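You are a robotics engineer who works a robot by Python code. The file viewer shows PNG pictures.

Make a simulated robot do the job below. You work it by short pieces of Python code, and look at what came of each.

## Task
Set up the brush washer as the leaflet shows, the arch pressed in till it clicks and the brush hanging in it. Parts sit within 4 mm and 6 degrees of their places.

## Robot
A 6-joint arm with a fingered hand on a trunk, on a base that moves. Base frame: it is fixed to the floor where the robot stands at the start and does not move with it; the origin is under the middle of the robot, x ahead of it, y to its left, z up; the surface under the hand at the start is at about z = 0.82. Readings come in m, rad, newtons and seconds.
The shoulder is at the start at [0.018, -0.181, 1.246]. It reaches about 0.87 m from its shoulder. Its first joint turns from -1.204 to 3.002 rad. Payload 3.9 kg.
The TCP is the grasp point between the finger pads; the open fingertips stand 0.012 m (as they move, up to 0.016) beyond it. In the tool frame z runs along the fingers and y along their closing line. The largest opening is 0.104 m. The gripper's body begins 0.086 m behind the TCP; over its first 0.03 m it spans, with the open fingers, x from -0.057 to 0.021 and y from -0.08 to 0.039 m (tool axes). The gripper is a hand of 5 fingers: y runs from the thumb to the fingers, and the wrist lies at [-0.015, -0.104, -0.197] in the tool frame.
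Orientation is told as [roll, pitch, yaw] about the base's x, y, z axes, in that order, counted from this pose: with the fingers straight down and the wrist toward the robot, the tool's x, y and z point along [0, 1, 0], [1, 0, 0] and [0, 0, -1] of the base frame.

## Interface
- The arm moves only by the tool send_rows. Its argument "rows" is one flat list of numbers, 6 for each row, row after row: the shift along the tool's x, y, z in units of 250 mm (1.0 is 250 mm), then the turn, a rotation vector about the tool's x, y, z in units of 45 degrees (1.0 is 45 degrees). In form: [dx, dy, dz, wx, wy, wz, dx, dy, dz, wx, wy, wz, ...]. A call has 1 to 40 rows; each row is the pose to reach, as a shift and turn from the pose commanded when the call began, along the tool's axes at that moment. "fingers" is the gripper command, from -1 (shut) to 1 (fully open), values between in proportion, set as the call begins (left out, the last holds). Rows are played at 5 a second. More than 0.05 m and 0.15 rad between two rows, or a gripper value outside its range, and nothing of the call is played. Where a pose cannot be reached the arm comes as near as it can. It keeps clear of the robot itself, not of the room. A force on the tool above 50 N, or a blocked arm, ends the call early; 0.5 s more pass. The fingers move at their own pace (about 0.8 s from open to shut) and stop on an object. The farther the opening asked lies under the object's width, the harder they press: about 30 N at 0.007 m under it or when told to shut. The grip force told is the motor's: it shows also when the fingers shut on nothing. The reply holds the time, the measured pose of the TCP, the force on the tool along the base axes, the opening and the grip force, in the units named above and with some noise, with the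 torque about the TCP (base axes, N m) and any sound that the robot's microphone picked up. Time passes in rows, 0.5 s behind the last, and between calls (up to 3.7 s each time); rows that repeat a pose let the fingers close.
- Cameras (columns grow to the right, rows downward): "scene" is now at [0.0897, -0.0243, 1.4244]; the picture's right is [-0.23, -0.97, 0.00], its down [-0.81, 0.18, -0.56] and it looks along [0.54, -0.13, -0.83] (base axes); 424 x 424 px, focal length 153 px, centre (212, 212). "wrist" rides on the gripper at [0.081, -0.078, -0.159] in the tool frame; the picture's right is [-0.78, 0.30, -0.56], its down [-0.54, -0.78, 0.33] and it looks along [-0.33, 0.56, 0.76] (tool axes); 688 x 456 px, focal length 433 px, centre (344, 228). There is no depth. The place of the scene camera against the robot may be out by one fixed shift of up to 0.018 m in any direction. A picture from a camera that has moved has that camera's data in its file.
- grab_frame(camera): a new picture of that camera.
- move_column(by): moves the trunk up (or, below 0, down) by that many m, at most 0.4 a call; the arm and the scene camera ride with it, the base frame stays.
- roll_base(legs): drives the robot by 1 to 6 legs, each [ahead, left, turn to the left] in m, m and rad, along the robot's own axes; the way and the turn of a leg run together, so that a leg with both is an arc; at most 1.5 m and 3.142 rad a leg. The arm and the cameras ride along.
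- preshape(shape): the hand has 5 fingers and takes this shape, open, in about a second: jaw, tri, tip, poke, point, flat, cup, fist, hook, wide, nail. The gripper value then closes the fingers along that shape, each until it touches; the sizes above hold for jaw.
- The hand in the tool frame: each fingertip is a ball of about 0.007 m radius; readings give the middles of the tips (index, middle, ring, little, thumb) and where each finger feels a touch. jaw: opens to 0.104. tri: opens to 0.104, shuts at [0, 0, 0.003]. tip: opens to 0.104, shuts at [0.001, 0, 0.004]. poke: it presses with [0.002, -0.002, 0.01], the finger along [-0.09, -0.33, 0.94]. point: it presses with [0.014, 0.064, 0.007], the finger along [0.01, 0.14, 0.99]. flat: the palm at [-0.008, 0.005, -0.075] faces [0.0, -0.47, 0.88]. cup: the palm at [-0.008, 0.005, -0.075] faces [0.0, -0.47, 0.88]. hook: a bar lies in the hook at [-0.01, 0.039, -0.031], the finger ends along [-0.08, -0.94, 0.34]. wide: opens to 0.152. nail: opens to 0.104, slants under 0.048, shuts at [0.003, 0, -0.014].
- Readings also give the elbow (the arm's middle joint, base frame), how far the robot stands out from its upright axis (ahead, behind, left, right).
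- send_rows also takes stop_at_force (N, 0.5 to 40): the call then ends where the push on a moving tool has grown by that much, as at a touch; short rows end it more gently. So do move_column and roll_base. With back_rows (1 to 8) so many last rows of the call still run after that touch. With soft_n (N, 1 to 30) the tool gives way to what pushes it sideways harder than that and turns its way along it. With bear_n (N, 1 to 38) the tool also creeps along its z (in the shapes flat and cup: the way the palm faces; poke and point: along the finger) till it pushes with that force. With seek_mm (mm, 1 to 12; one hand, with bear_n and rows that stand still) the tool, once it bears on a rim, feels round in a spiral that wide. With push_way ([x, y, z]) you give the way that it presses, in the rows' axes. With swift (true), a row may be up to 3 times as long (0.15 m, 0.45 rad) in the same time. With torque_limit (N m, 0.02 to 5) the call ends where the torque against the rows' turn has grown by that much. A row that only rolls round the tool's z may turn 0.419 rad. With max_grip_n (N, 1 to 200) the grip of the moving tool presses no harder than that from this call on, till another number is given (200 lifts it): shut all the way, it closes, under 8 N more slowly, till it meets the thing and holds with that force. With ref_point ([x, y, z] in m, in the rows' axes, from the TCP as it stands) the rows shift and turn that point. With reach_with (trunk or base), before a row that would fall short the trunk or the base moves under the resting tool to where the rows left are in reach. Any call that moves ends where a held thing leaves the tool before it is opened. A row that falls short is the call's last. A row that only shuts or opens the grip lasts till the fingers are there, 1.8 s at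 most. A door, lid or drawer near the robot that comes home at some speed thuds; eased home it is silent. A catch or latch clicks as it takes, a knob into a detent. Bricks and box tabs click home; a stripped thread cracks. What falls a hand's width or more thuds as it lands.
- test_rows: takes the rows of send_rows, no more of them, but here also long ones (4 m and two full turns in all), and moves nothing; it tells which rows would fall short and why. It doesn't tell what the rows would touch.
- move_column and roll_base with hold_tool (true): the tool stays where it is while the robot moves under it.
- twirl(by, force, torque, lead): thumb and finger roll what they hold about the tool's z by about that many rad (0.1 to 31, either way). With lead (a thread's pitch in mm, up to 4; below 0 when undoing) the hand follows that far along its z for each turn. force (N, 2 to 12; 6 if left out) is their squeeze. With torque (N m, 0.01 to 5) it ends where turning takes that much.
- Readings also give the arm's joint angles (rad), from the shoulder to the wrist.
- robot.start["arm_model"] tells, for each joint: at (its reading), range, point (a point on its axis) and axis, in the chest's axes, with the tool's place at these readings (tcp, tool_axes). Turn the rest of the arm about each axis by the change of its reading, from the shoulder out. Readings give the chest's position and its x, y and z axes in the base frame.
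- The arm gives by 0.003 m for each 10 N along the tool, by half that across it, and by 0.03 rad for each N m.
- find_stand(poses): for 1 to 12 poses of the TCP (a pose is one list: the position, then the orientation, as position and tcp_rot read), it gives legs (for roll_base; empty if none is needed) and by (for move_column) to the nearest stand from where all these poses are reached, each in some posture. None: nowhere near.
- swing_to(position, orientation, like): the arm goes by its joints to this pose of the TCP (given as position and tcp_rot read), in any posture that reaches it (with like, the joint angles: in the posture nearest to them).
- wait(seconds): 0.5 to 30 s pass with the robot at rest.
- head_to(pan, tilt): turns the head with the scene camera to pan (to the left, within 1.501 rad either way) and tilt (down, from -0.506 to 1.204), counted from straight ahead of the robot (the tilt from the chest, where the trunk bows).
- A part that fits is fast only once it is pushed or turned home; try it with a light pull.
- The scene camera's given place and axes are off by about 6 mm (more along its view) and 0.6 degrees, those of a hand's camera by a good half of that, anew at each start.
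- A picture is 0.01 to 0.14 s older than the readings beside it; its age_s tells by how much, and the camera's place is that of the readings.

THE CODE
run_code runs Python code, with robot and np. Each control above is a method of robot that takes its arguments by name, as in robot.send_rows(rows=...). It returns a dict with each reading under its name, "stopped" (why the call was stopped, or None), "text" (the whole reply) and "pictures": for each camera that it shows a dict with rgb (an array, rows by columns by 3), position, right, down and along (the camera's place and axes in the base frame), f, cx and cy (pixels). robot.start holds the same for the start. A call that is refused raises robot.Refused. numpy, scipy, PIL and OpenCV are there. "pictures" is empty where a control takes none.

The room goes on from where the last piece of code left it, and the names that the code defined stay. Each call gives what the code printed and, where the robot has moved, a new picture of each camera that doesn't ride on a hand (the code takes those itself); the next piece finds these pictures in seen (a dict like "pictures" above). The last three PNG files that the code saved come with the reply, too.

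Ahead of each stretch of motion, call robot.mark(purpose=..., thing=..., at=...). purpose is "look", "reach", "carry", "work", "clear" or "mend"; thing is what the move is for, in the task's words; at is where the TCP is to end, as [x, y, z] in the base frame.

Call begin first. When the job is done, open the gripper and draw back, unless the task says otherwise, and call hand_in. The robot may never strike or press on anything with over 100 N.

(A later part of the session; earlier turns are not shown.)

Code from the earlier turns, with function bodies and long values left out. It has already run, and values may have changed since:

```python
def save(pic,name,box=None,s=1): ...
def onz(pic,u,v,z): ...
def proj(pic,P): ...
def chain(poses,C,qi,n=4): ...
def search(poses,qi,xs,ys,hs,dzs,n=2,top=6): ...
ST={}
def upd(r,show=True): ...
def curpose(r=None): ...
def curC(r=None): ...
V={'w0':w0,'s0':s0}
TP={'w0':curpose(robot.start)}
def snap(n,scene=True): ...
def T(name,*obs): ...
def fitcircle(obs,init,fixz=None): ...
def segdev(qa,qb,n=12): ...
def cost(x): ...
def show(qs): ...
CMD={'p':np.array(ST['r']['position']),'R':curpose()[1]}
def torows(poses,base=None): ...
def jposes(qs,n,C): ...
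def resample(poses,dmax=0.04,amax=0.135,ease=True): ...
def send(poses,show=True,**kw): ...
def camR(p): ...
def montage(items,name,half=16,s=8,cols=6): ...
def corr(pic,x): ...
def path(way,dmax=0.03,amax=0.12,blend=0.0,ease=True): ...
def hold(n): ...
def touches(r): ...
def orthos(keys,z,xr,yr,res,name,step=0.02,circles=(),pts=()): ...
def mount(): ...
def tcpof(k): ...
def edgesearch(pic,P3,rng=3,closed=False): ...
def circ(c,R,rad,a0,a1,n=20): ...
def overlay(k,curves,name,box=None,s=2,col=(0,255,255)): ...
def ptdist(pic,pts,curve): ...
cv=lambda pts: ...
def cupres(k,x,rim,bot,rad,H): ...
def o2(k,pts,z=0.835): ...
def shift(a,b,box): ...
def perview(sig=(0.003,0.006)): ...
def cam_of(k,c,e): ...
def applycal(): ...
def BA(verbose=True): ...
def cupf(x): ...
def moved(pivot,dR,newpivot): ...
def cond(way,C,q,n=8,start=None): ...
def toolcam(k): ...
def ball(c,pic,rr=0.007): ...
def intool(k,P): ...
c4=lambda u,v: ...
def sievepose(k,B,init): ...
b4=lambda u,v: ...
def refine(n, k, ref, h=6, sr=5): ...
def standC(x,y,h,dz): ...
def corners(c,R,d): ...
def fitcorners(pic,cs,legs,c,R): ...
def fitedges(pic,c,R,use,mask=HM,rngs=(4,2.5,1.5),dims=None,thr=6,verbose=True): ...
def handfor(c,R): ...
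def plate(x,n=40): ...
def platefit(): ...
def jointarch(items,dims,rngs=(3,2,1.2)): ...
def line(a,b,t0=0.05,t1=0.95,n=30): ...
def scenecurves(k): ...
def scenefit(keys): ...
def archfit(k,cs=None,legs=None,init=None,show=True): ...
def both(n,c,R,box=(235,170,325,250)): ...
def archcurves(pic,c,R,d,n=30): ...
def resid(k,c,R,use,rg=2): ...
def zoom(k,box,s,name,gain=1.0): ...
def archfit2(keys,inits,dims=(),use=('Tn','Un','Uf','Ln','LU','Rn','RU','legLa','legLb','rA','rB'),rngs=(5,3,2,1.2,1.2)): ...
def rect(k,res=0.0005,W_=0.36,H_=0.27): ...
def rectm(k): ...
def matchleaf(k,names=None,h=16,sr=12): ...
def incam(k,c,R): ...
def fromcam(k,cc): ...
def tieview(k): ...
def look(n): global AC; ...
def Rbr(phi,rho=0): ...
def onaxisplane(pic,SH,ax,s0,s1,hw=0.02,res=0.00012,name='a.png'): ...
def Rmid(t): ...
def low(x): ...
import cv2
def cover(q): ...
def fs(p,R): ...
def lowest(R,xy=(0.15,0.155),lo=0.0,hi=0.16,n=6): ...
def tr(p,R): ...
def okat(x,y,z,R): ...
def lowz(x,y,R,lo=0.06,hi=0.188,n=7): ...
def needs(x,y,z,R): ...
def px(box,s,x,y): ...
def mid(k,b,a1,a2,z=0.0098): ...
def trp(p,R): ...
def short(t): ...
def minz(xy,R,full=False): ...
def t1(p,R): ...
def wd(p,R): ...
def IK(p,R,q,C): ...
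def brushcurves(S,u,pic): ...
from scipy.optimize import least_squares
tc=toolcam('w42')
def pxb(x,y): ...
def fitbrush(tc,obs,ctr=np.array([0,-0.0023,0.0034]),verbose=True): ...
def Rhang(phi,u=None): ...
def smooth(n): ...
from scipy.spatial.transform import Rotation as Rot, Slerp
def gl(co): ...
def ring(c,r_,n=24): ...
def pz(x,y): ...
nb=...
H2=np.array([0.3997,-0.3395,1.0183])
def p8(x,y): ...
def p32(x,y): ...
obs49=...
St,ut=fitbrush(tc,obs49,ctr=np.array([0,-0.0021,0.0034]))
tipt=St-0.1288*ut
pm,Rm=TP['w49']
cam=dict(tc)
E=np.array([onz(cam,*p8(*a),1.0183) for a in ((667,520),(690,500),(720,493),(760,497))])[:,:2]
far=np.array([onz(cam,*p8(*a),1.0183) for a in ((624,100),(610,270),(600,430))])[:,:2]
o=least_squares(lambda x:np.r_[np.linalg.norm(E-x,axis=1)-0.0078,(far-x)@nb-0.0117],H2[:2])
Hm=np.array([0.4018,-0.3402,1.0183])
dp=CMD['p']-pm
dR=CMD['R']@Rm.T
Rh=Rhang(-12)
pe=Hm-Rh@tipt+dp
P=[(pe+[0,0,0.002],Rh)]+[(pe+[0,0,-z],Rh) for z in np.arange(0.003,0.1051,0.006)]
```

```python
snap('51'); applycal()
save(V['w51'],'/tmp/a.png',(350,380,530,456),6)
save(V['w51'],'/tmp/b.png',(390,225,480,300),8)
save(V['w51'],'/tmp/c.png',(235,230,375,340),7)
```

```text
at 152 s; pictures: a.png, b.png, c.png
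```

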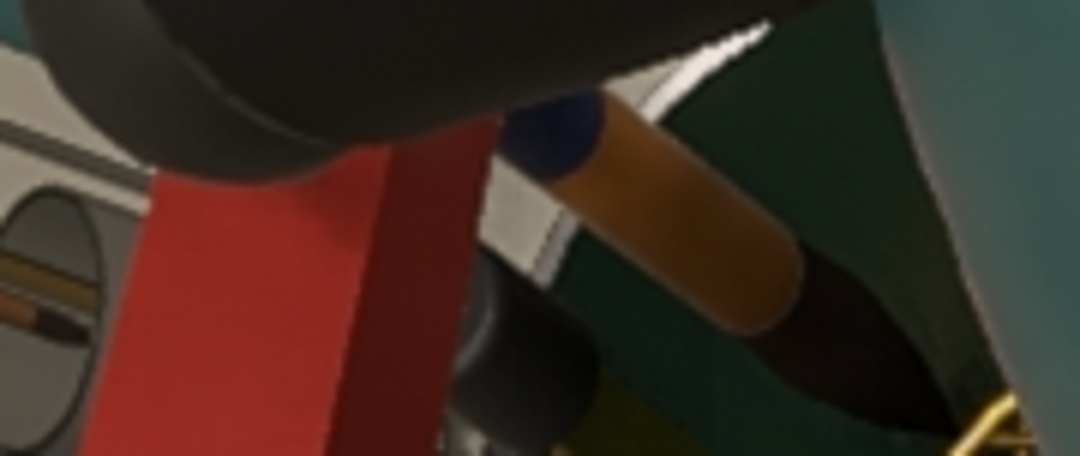

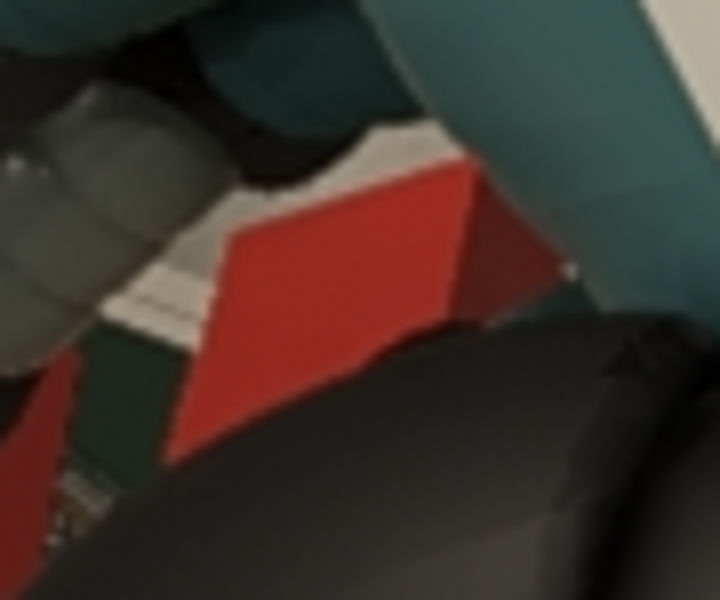

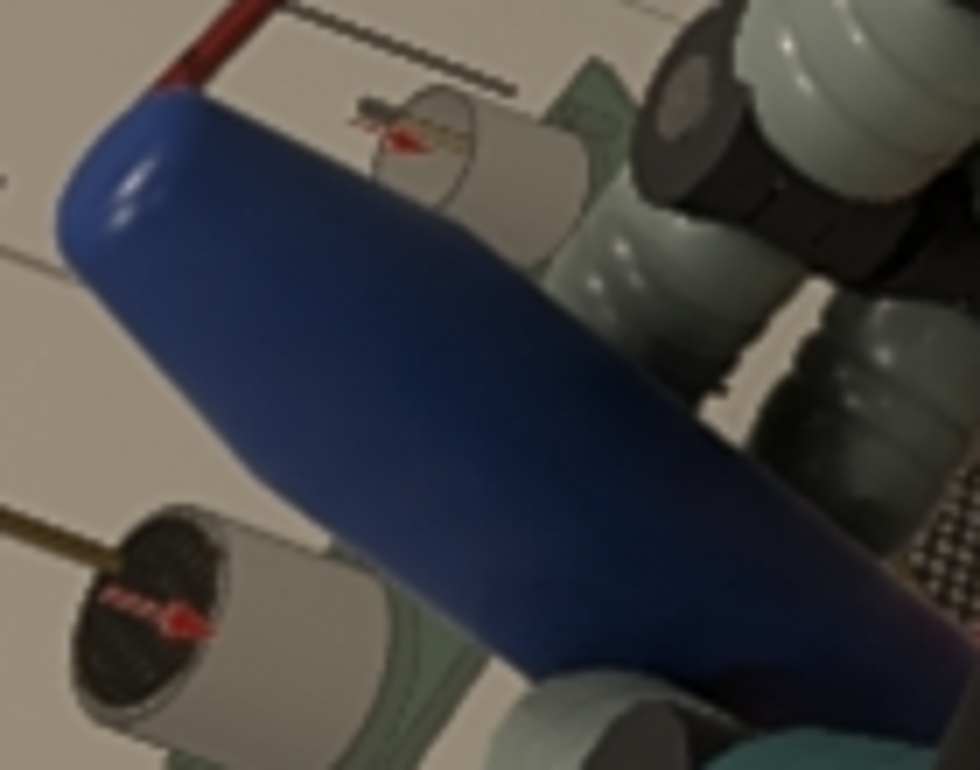

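```python
def pa(x,y): return np.array([350+x/6,380+y/6])
def pb(x,y): return np.array([390+x/8,225+y/8])
def pc_(x,y): return np.array([235+x/7,230+y/7])
obs51=[(-0.0925,0,(pa(799,238)+pa(733,333))/2,0.8),(-0.0606,0,(pa(604,90)+pa(540,183))/2,0.8),(-0.1288,0,pa(958,436),0.4),
       (0.0738,0,(pc_(190,90)+pc_(68,262))/2,0.4),(0.0556,0,(pc_(462,228)+pc_(258,478))/2,0.5)]
St,ut=fitbrush(tc,obs51,ctr=np.array([0,-0.0022,0.0034])); tipt=St-0.1288*ut
pm,Rm=TP['w51']; print('shoulder world',pm+Rm@St,'axis',Rm@ut)
cam=dict(tc); cam['position']=pm+Rm@tc['position']
for n in('right','down','along'): cam[n]=Rm@tc[n]
for z in (1.0163,1.0183,1.0203):
    F=np.array([onz(cam,*a,z) for a in (pa(157,172),pa(118,310),pa(80,450),pb(229,237),pb(164,464))])[:,:2]
    N=np.array([onz(cam,*a,z) for a in (pa(393,148),pa(360,300),pa(325,450),pb(475,157),pb(447,315))])[:,:2]
    En=np.array([onz(cam,*a,z) for a in (pb(229,237),pb(475,157))])[:,:2]
    def rs(x):
        n_=np.array([np.cos(x[2]),np.sin(x[2])]); t_=np.array([-n_[1],n_[0]])
        return np.r_[(F-x[:2])@n_-x[3],(N-x[:2])@n_+x[3],(En-x[:2])@t_+0.082]
    o=least_squares(rs,[0.4,-0.34,-0.155,0.012]); print(z,o.x,np.degrees(o.x[2]),np.round(o.fun*1000,1))
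```

```text
S [-0.0271 -0.004   0.0076] u [ 0.9888  0.043  -0.1429] tip [-0.1537 -0.0095  0.0259] res [-0.  -0.  -0.1 -0.3  0.3  0.1  0.4 -0.3  0.3 -0.3 -0.9  0.4]
shoulder world [ 0.4007 -0.3397  1.0432] axis [-0.0059  0.0348  0.9994]
1.0163 [ 0.4029 -0.342  -0.1468  0.0121] -8.408710145865815 [ 0.   0.1  0.1 -0.3  0.  -0.2 -0.2  0.1  0.4 -0.2  0.1 -0.1]
1.0183 [ 0.4013 -0.3394 -0.1468  0.012 ] -8.408710145904593 [ 0.   0.1  0.1 -0.3  0.  -0.2 -0.2  0.1  0.4 -0.2  0.1 -0.1]
1.0203 [ 0.3997 -0.3368 -0.1468  0.0118] -8.408710145674288 [ 0.   0.1  0.1 -0.3  0.  -0.2 -0.2  0.1  0.4 -0.2  0.1 -0.1]
at 152 s; pictures: none, as the robot has not moved
```

```python
Hm=np.array([0.4013,-0.3394,1.0183]); dp=CMD['p']-pm
Rn=Rhang(-12); ps=Hm-Rn@St+dp
sl=Slerp([0,1],Rot.from_matrix([CMD['R'],Rn]))
hs=[0.019,0.014,0.009,0.006,0.004,0.002,0.001,0,-0.001,-0.002,-0.003,-0.004]
P=[]
for i,h in enumerate(hs):
    Ri=sl(min(1,(i+1)/3)).as_matrix(); P.append((Hm-Ri@St+dp+[0,0,h],Ri))
robot.mark(purpose="carry",thing="brush",at=[float(x) for x in ps])
send(P,stop_at_force=2)
r=ST['r']; print(r['text'][:900])
pm,Rm=curpose(); print('shoulder',pm+Rm@St,CMD['p'])
snap('52',True); applycal()
save(V['w52'],'/tmp/a.png',(230,190,560,456),3.2)
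save(V['s52'],'/tmp/b.png',(215,125,305,215),10)
```

```text
{'t': 154.9, 'stopped': "stopped in row 10: the force on the tool changed by as much as was asked; the commanded pose now lies on the row's line, as far along as the tool got", 'position': [0.3976, -0.342, 1.0462], 'tcp_rot': [1.43, -0.046, -1.771], 'wrist_force': [-0.2, -0.3, 0.7], 'ft_torque': [-0.02, -0.02, -0.02], 'grip_width': 0.0116, 'grasp_force': 7.5, 'joint angles': [0.22, 0.302, 0.0, 1.841, 2.3, 1.066, -0.723], 'robot x, y, heading': [-0.1899, 0.0419, -0.006]}
t: 154.9
position: [0.3976, -0.342, 1.0462]
tcp_rot: [1.43, -0.046, -1.771]
wrist_force: [-0.2, -0.3, 0.7]
ft_torque: [-0.02, -0.02, -0.02]
grip_width: 0.0116
grasp_force: 7.5
shape: tri
fingertips: [[0.0089, 0.0132, 0.0035], [-0.0092, 0.012, 0.0043], [-0.0258, -0.0061, -0.0658], [-0.037, -0.0046, -0.0712], [0.0, -0.017, 0.0024]]
touch: [[0.009, 0.0083, 0.0038], [-0.0093, 0.0068, 0.0034], -, -, [-0.0004, -0.0121, 0.0029]]
joint angles: [0.22, 0.302, 0.0, 1.841, 2.3, 1.066, -0.723]
elbow: [-0.0821, -0.2379, 1.0006]
joints allow a turn about the tool's z of: [0.698, -4.887]
trunk travel left (down, up): [-0.402, 0.056]
robot x, y, heading: [-0.1899, 0.0419, -0.006]
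stands out: [0.607, 0.296, 0.285, 0.429]
chest position: [-0.2164, 0.0387, 1.3]
chest axes: [[1.0, -0.0003, -0.0099], [0.0003, 1.0, 0.0027], [0.0099, -0.0027, 0.9999]]
head pan, tilt: [-0.229, 0.944]
stopped in row 10: the force on the tool changed by as much as was asked; the commanded pose now lies on the row's line, as far along as the tool got
t: 154.9
position: [0.3976, -0.342, 1.0462]
tcp_rot: [1.43, -0.046, -1.771]
wrist_force: [-0.2, -0.3, 0.7]
ft_torque: [-0.02, -0.02, -0.02]
grip_width: 0.0116
grasp_force: 7.5
shape: tri
fingertips: [[0.0089, 0.0132, 0.0035], [-0.0092, 0.012, 0.0043], [-0.0258, -0.0061, -0.0658], [-0.037, -0.0046, -0.0712], [0.0, -0.017, 0.0024]]
touch: [[0.009, 0.0083, 0.0038], [-0.0093, 0.0068, 0.0034], -, -, [-0.0004, -0.0121, 0.0029]]
joint angles: [0.22, 0.302, 0.0, 1.841, 2.3, 1.066, -0.723]
elbow: [-0.0821, -0.2379, 1.0006]
joints allow a turn about the tool's z of: [0.698, -4.887]
trunk travel left (down, up): [-0.402, 0.056]
robot x, y, heading: [-0.1899, 0.0419, -0.006]
stands out: [0.607, 0.296, 0.285, 0.429]
chest position: [-0.2164, 0.0387, 1.3]
chest axes: [[1.0, -0.0003, -0.0099], [0.0003, 1.0, 0.0027], [0.0099, -0.0027, 0.9999]]
head pan, tilt: [-0.229, 0.944]
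stopped in row 10: the force
shoulder [ 0.4018 -0.3401  1.0181] [ 0.3976 -0.342   1.0462]
at 155 s; pictures: scene, a.png, b.png
```

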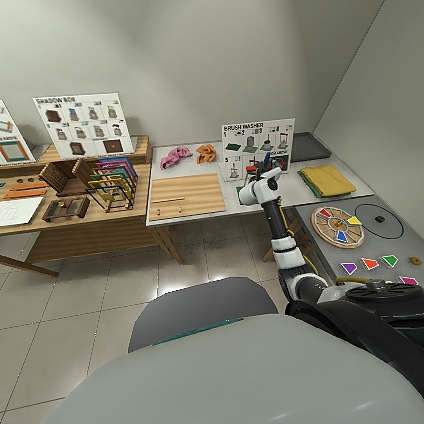

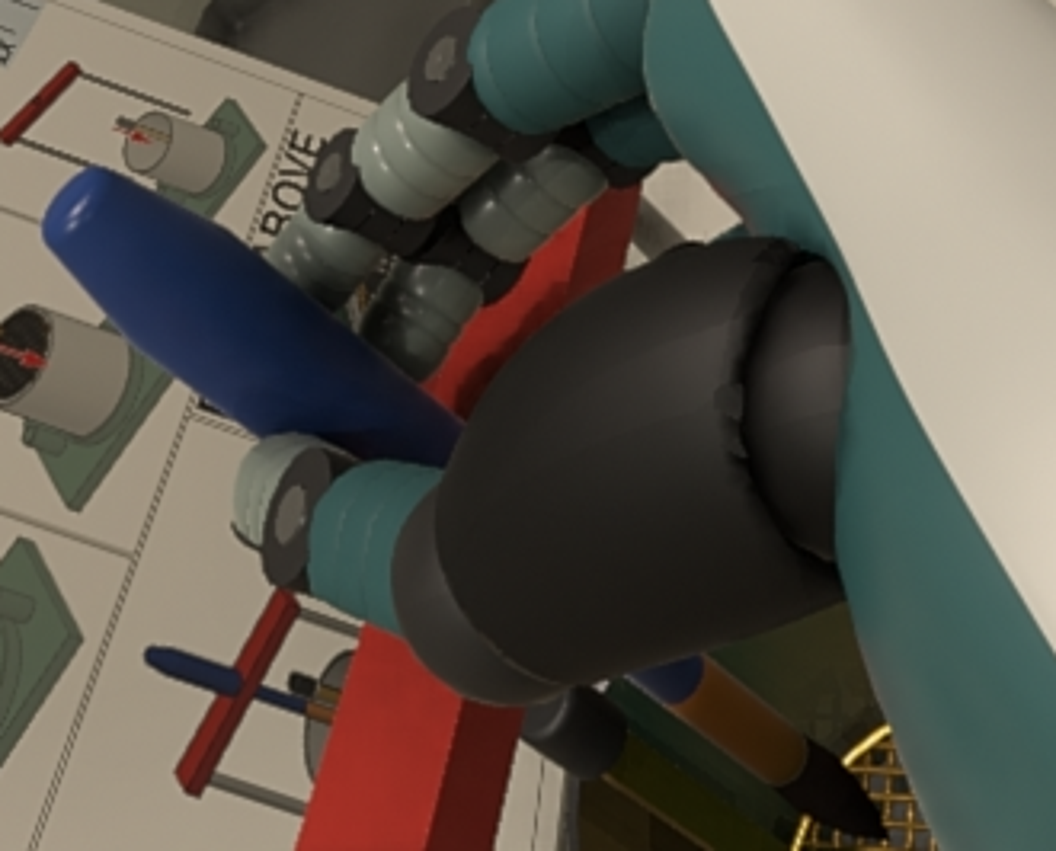

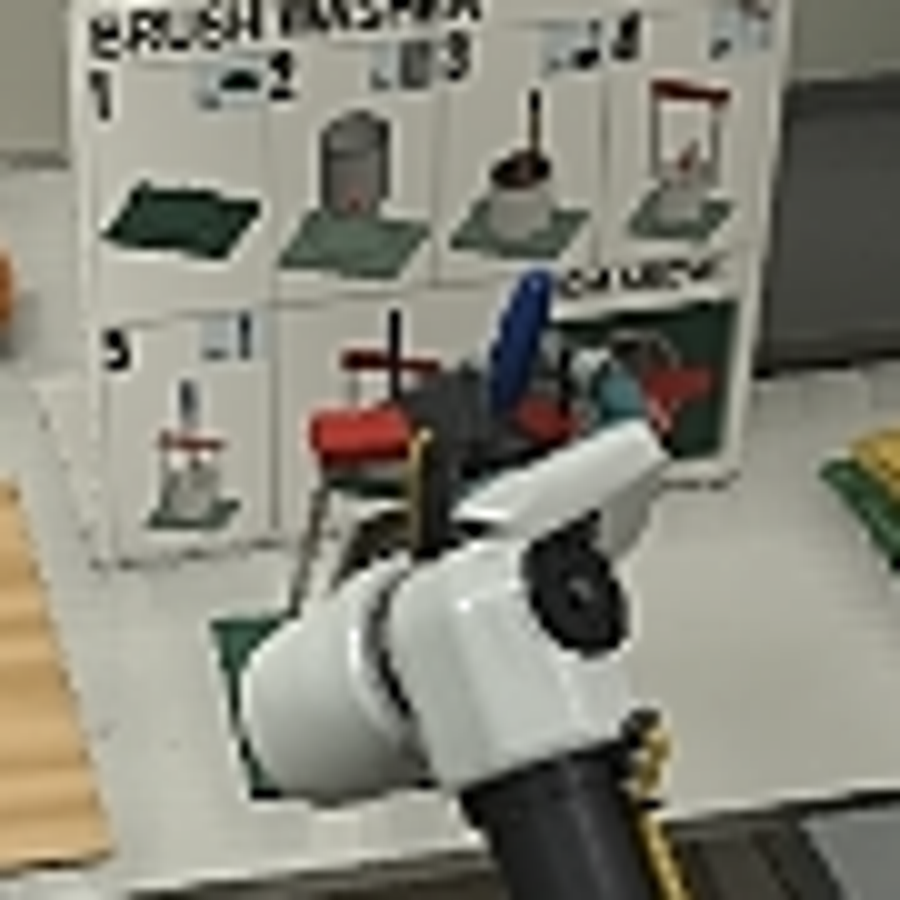

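```python
maskf=np.zeros((456,688),np.uint8)
cv2.fillPoly(maskf,[np.array([(320,250),(370,170),(470,145),(520,155),(688,275),(688,456),(520,456),(497,387),(430,425),(380,436),(300,410),(288,360),(365,355),(380,300),(350,280)])],1)
KP=np.array([[0.401,-0.34,1.092],[0.401,-0.34,1.05],[0.401,-0.34,1.018],[0.401,-0.34,0.96],[0.401,-0.34,0.92],[0.413,-0.259,1.018],[0.388,-0.421,1.018],[0.36,-0.34,0.92],[0.413,-0.265,0.84],[0.389,-0.414,0.84],[0.35,-0.34,0.83]])
C=curC(); qn=np.array(ST['r']['joint angles']); cand=[]
for phi in (-12,0,10,20):
  for x in (0.22,0.25,0.28):
    for y in (-0.32,-0.36,-0.40,-0.44):
      for z in (0.9,0.95,1.0,1.05):
        R=Rhang(phi); p=np.array([x,y,z])
        uv=np.array([np.array(proj(tc,R.T@(k-p))).ravel()[:2] for k in KP])
        ok=[(5<u<683 and 5<v<451 and maskf[int(v),int(u)]==0) for u,v in uv]
        q,e,sv=IK(p,R,qn,C)
        if e<0.001 and q[1]>0.1 and q[3]<2.35 and q[4]<2.7: cand.append((sum(ok),phi,x,y,z,np.round(q,2),''.join('1' if o else '0' for o in ok)))
cand.sort(key=lambda a:-a[0])
for c_ in cand[:15]: print(c_)
```

```text
(np.int64(10), 20, 0.22, -0.32, 0.9, array([-0.5 ,  0.61,  0.  ,  1.95,  1.96,  0.52,  0.09]), '11111111101')
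(np.int64(10), 20, 0.22, -0.36, 0.95, array([-0.58,  0.93,  0.  ,  2.05,  2.14,  0.7 ,  0.2 ]), '11111111110')
(np.int64(9), 0, 0.22, -0.32, 0.95, array([-0.44,  0.49,  0.  ,  2.15,  2.17,  0.92, -0.28]), '11111111010')
(np.int64(9), 0, 0.25, -0.32, 0.95, array([-0.34,  0.45,  0.  ,  2.08,  2.21,  0.89, -0.34]), '11111111010')
(np.int64(9), 10, 0.22, -0.32, 0.9, array([-0.46,  0.5 ,  0.  ,  1.98,  2.03,  0.66, -0.07]), '01111011111')
(np.int64(9), 10, 0.22, -0.32, 0.95, array([-0.5 ,  0.66,  0.  ,  2.14,  2.22,  0.81, -0.15]), '11111111100')
(np.int64(9), 10, 0.22, -0.32, 1.0, array([-0.53,  0.86,  0.  ,  2.28,  2.37,  0.99, -0.16]), '11111111100')
(np.int64(9), 10, 0.25, -0.32, 0.95, array([-0.4 ,  0.62,  0.  ,  2.07,  2.27,  0.76, -0.23]), '11111111100')
(np.int64(9), 10, 0.28, -0.32, 0.95, array([-0.3 ,  0.58,  0.  ,  2.  ,  2.32,  0.72, -0.31]), '11111111100')
(np.int64(9), 20, 0.22, -0.32, 0.95, array([-0.55,  0.8 ,  0.  ,  2.11,  2.18,  0.68,  0.02]), '11111111100')
(np.int64(9), 20, 0.22, -0.36, 0.9, array([-0.5 ,  0.71,  0.  ,  1.89,  1.92,  0.53,  0.24]), '01111011111')
(np.int64(9), 20, 0.22, -0.36, 1.0, array([-0.68,  1.22,  0.  ,  2.19,  2.29,  0.94,  0.29]), '11111111100')
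(np.int64(9), 20, 0.22, -0.4, 0.95, array([-0.61,  1.02,  0.  ,  1.97,  2.09,  0.71,  0.37]), '01111111011')
(np.int64(9), 20, 0.22, -0.4, 1.0, array([-0.77,  1.38,  0.  ,  2.11,  2.25,  0.99,  0.51]), '11111111001')
(np.int64(9), 20, 0.25, -0.32, 0.9, array([-0.4 ,  0.59,  0.  ,  1.89,  2.04,  0.48,  0.  ]), '01111111101')
at 155 s; pictures: none, as the robot has not moved
```

```python
pf=np.array([0.23,-0.325,0.96]); Rf=Rhang(3)
robot.mark(purpose="clear",thing="brush",at=[float(x) for x in pf])
pa0,Ra0=CMD['p'].copy(),CMD['R'].copy()
back=-np.array([np.cos(np.radians(-12)),np.sin(np.radians(-12)),0])
P=[(pa0,Ra0)]*3+path([(pa0+0.075*back,Ra0),(pf,Rf)],dmax=0.025,amax=0.08,blend=0.03)
P=P+[P[-1]]
print(robot.test_rows(rows=torows(P))['text'][:200]); print(np.round([p for p,R in P],3))
send(P,fingers=-0.1)
print(ST['r']['text'][-400:])
snap('53',True); applycal()
save(V['w53'],'/tmp/a.png',None,1.6)
save(V['s53'],'/tmp/b.png',(215,125,305,215),10)
```

```text
every row is in reach
fingertips at the last pose, as now bent (base frame): [[0.236, -0.337, 0.97], [0.233, -0.337, 0.952], [0.161, -0.324, 0.946], [0.154, -0.325, 0.934], [0.232, -0.308, 0.96]]
[[ 0.398 -0.342  1.046]
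 [ 0.398 -0.342  1.046]
 [ 0.398 -0.342  1.046]
 [ 0.385 -0.339  1.046]
 [ 0.361 -0.334  1.046]
 [ 0.337 -0.329  1.044]
 [ 0.314 -0.327  1.035]
 [ 0.294 -0.326  1.019]
 [ 0.276 -0.326  1.002]
 [ 0.258 -0.325  0.985]
 [ 0.239 -0.325  0.968]
 [ 0.23  -0.325  0.96 ]
 [ 0.23  -0.325  0.96 ]]
{'t': 159.3, 'stopped': None, 'position': [0.2315, -0.3241, 0.9607], 'tcp_rot': [1.428, -0.041, -1.517], 'wrist_force': [-0.2, 0.2, 0.3], 'ft_torque': [-0.01, 0.01, -0.02], 'grip_width': 0.047, 'grasp_force': 0.0, 'joint angles': [-0.421, 0.564, 0.0, 2.164, 2.257, 0.916, -0.297], 'robot x, y, heading': [-0.1899, 0.0419, -0.006]}
7, 0.916, -0.297]
elbow: [-0.2663, -0.316, 1.0321]
joints allow a turn about the tool's z of: [0.524, -5.061]
trunk travel left (down, up): [-0.402, 0.056]
robot x, y, heading: [-0.1899, 0.0419, -0.006]
stands out: [0.439, 0.296, 0.285, 0.434]
chest position: [-0.2193, 0.0377, 1.2991]
chest axes: [[1.0, -0.0003, -0.0087], [0.0003, 1.0, 0.003], [0.0087, -0.003, 1.0]]
head pan, tilt: [-0.229, 0.944]
at 159 s; pictures: scene, a.png, b.png
```

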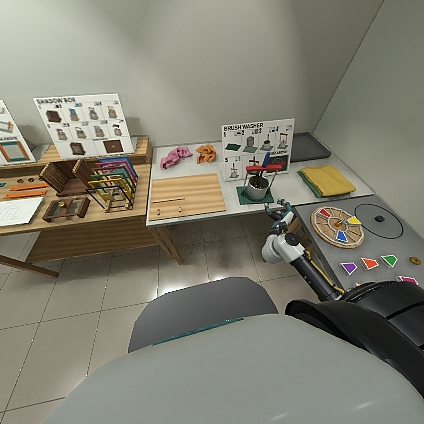

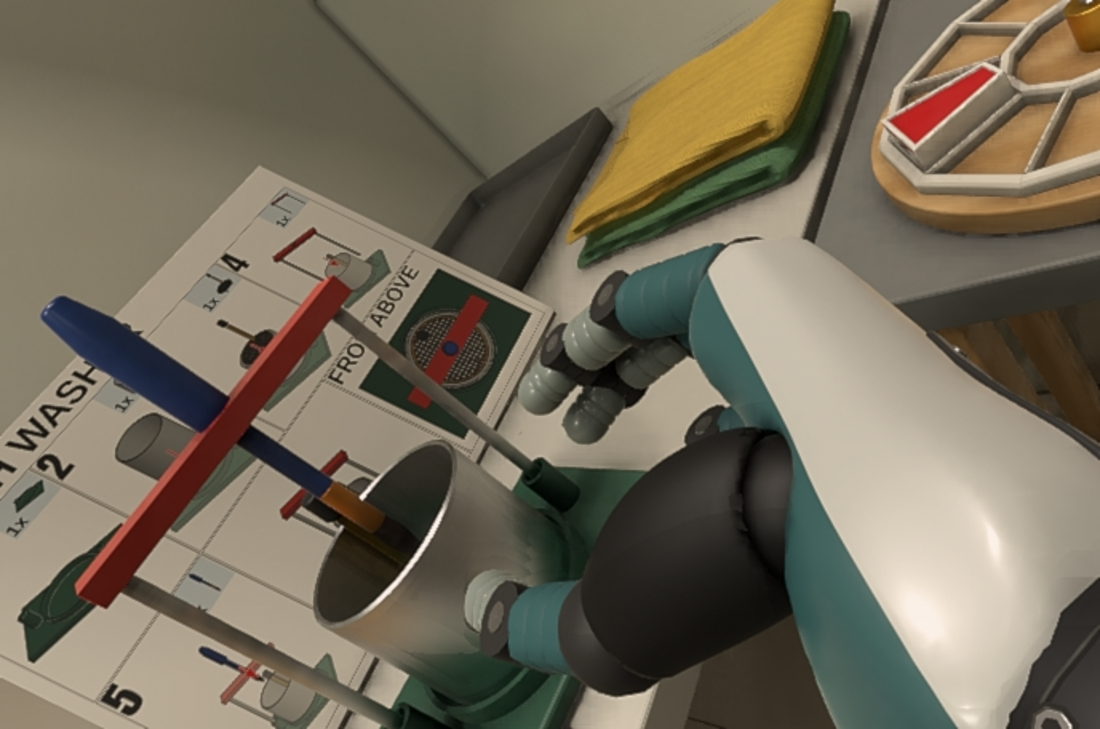

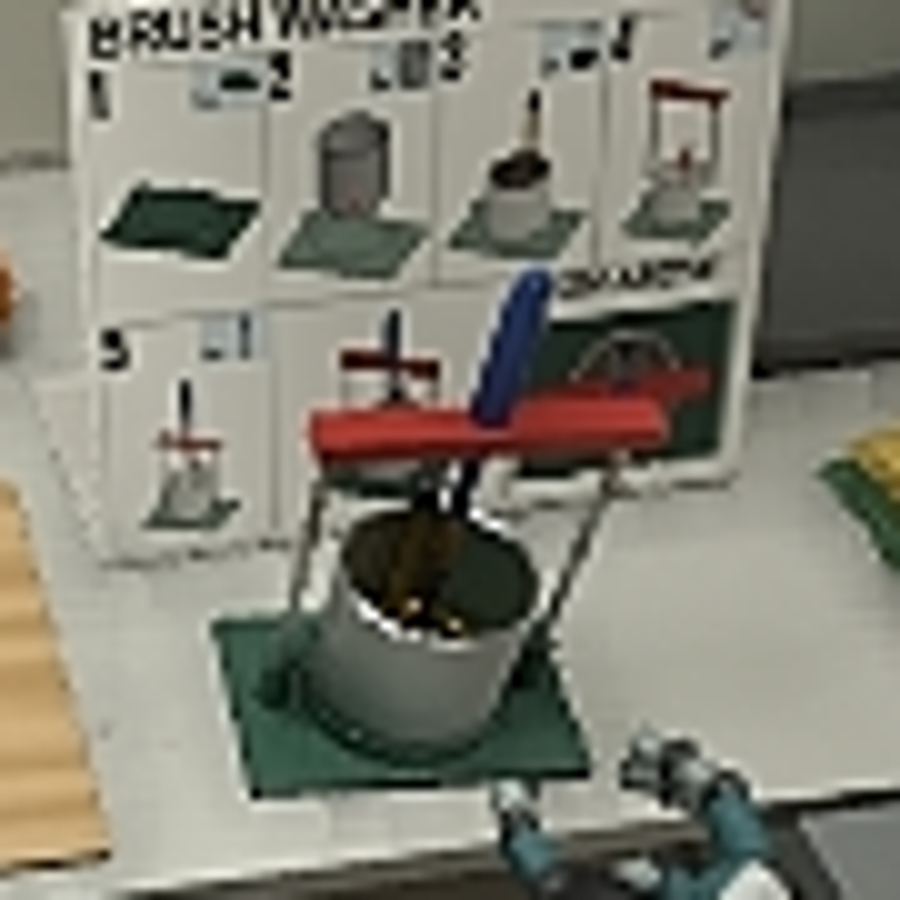

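```python
snap('54',True); applycal()
Hn=np.array([0.4009,-0.3397,1.0183]); ez=np.array([0,0,1.0])
def dense(cs): 
    return [np.concatenate([np.linspace(a,b,6) for a,b in zip(c_[:-1],c_[1:])]) for c_ in cs]
a_=np.radians(-8.9); n3=np.array([np.cos(a_),np.sin(a_),0]); t3=np.array([-n3[1],n3[0],0])
bar=[np.array([Hn+i*0.012*n3+j*0.082*t3-[0,0,dz] for i,j in((1,1),(1,-1),(-1,-1),(-1,1),(1,1))]) for dz in(0,0.012)]
overlay('w54',dense(brushcurves(Hn,ez,V['w54']))+dense(bar)+[ring([0.4009,-0.340,0.921],0.048,40)],'/tmp/a.png',(10,150,380,456),3)
save(V['s0'],'/tmp/b.png',(0,80,424,300),2.5)
save(V['s54'],'/tmp/c.png',(0,80,424,300),2.5)
```

```text
at 159 s; pictures: a.png, b.png, c.png
```

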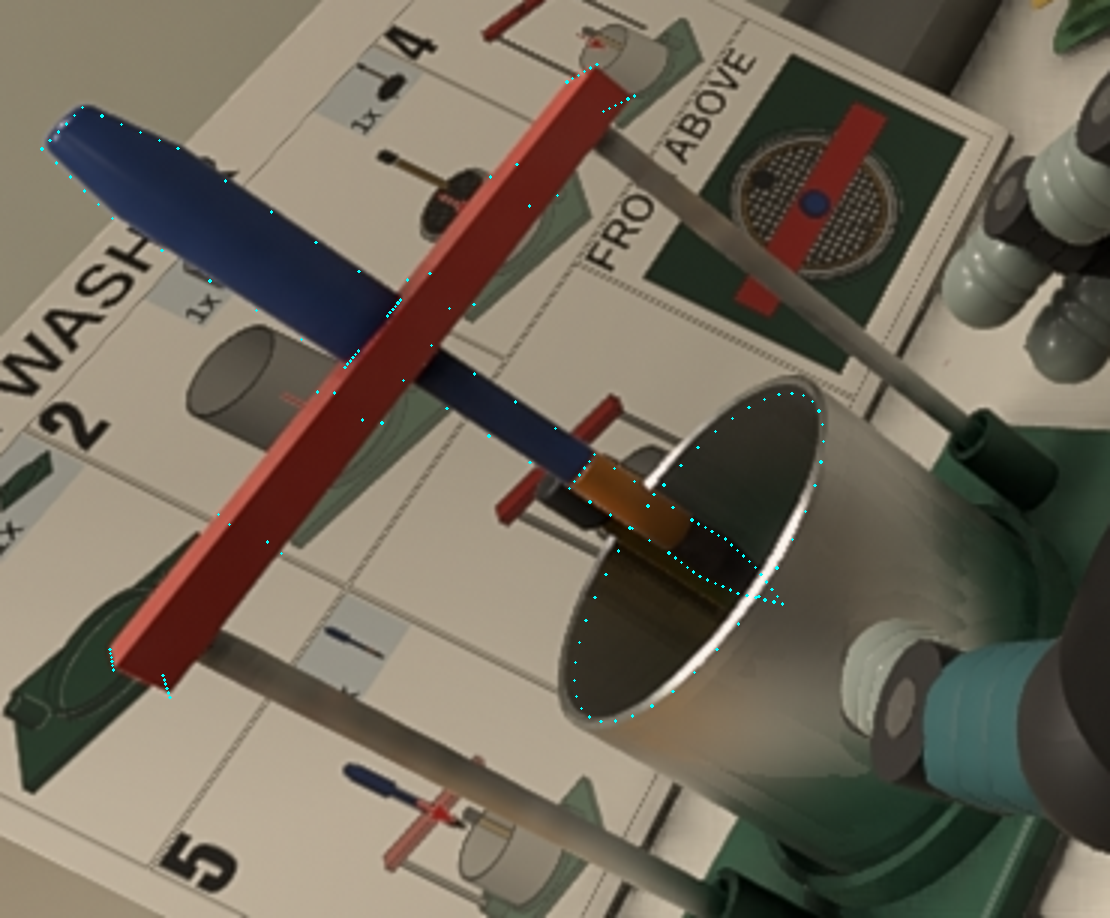

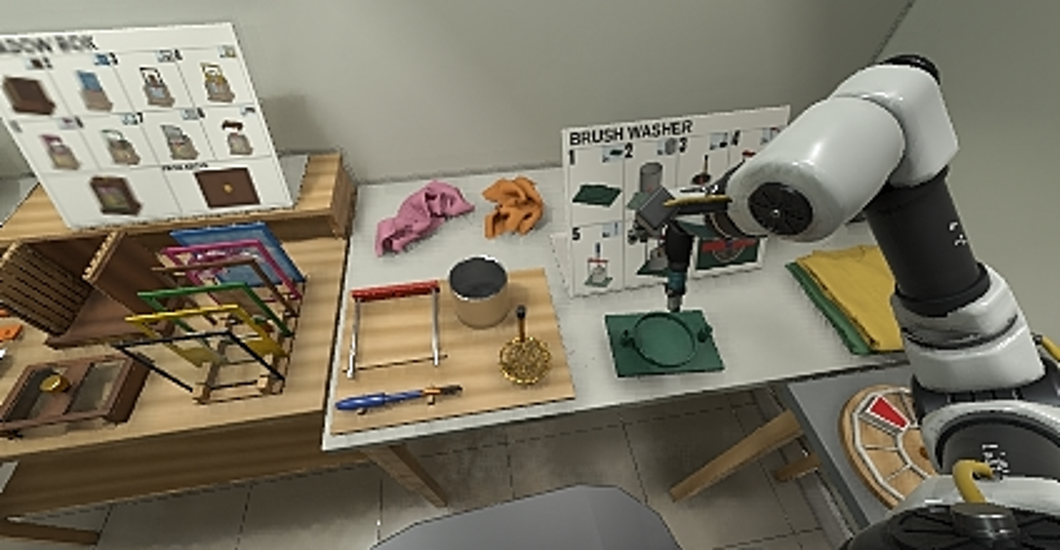

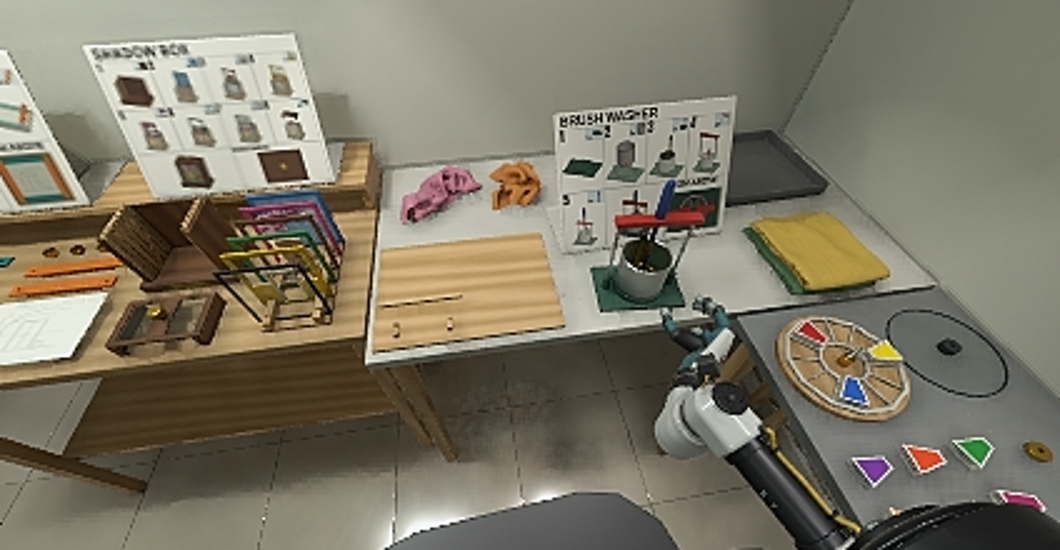

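Request:
hand_in()

```text
Handed in.
```

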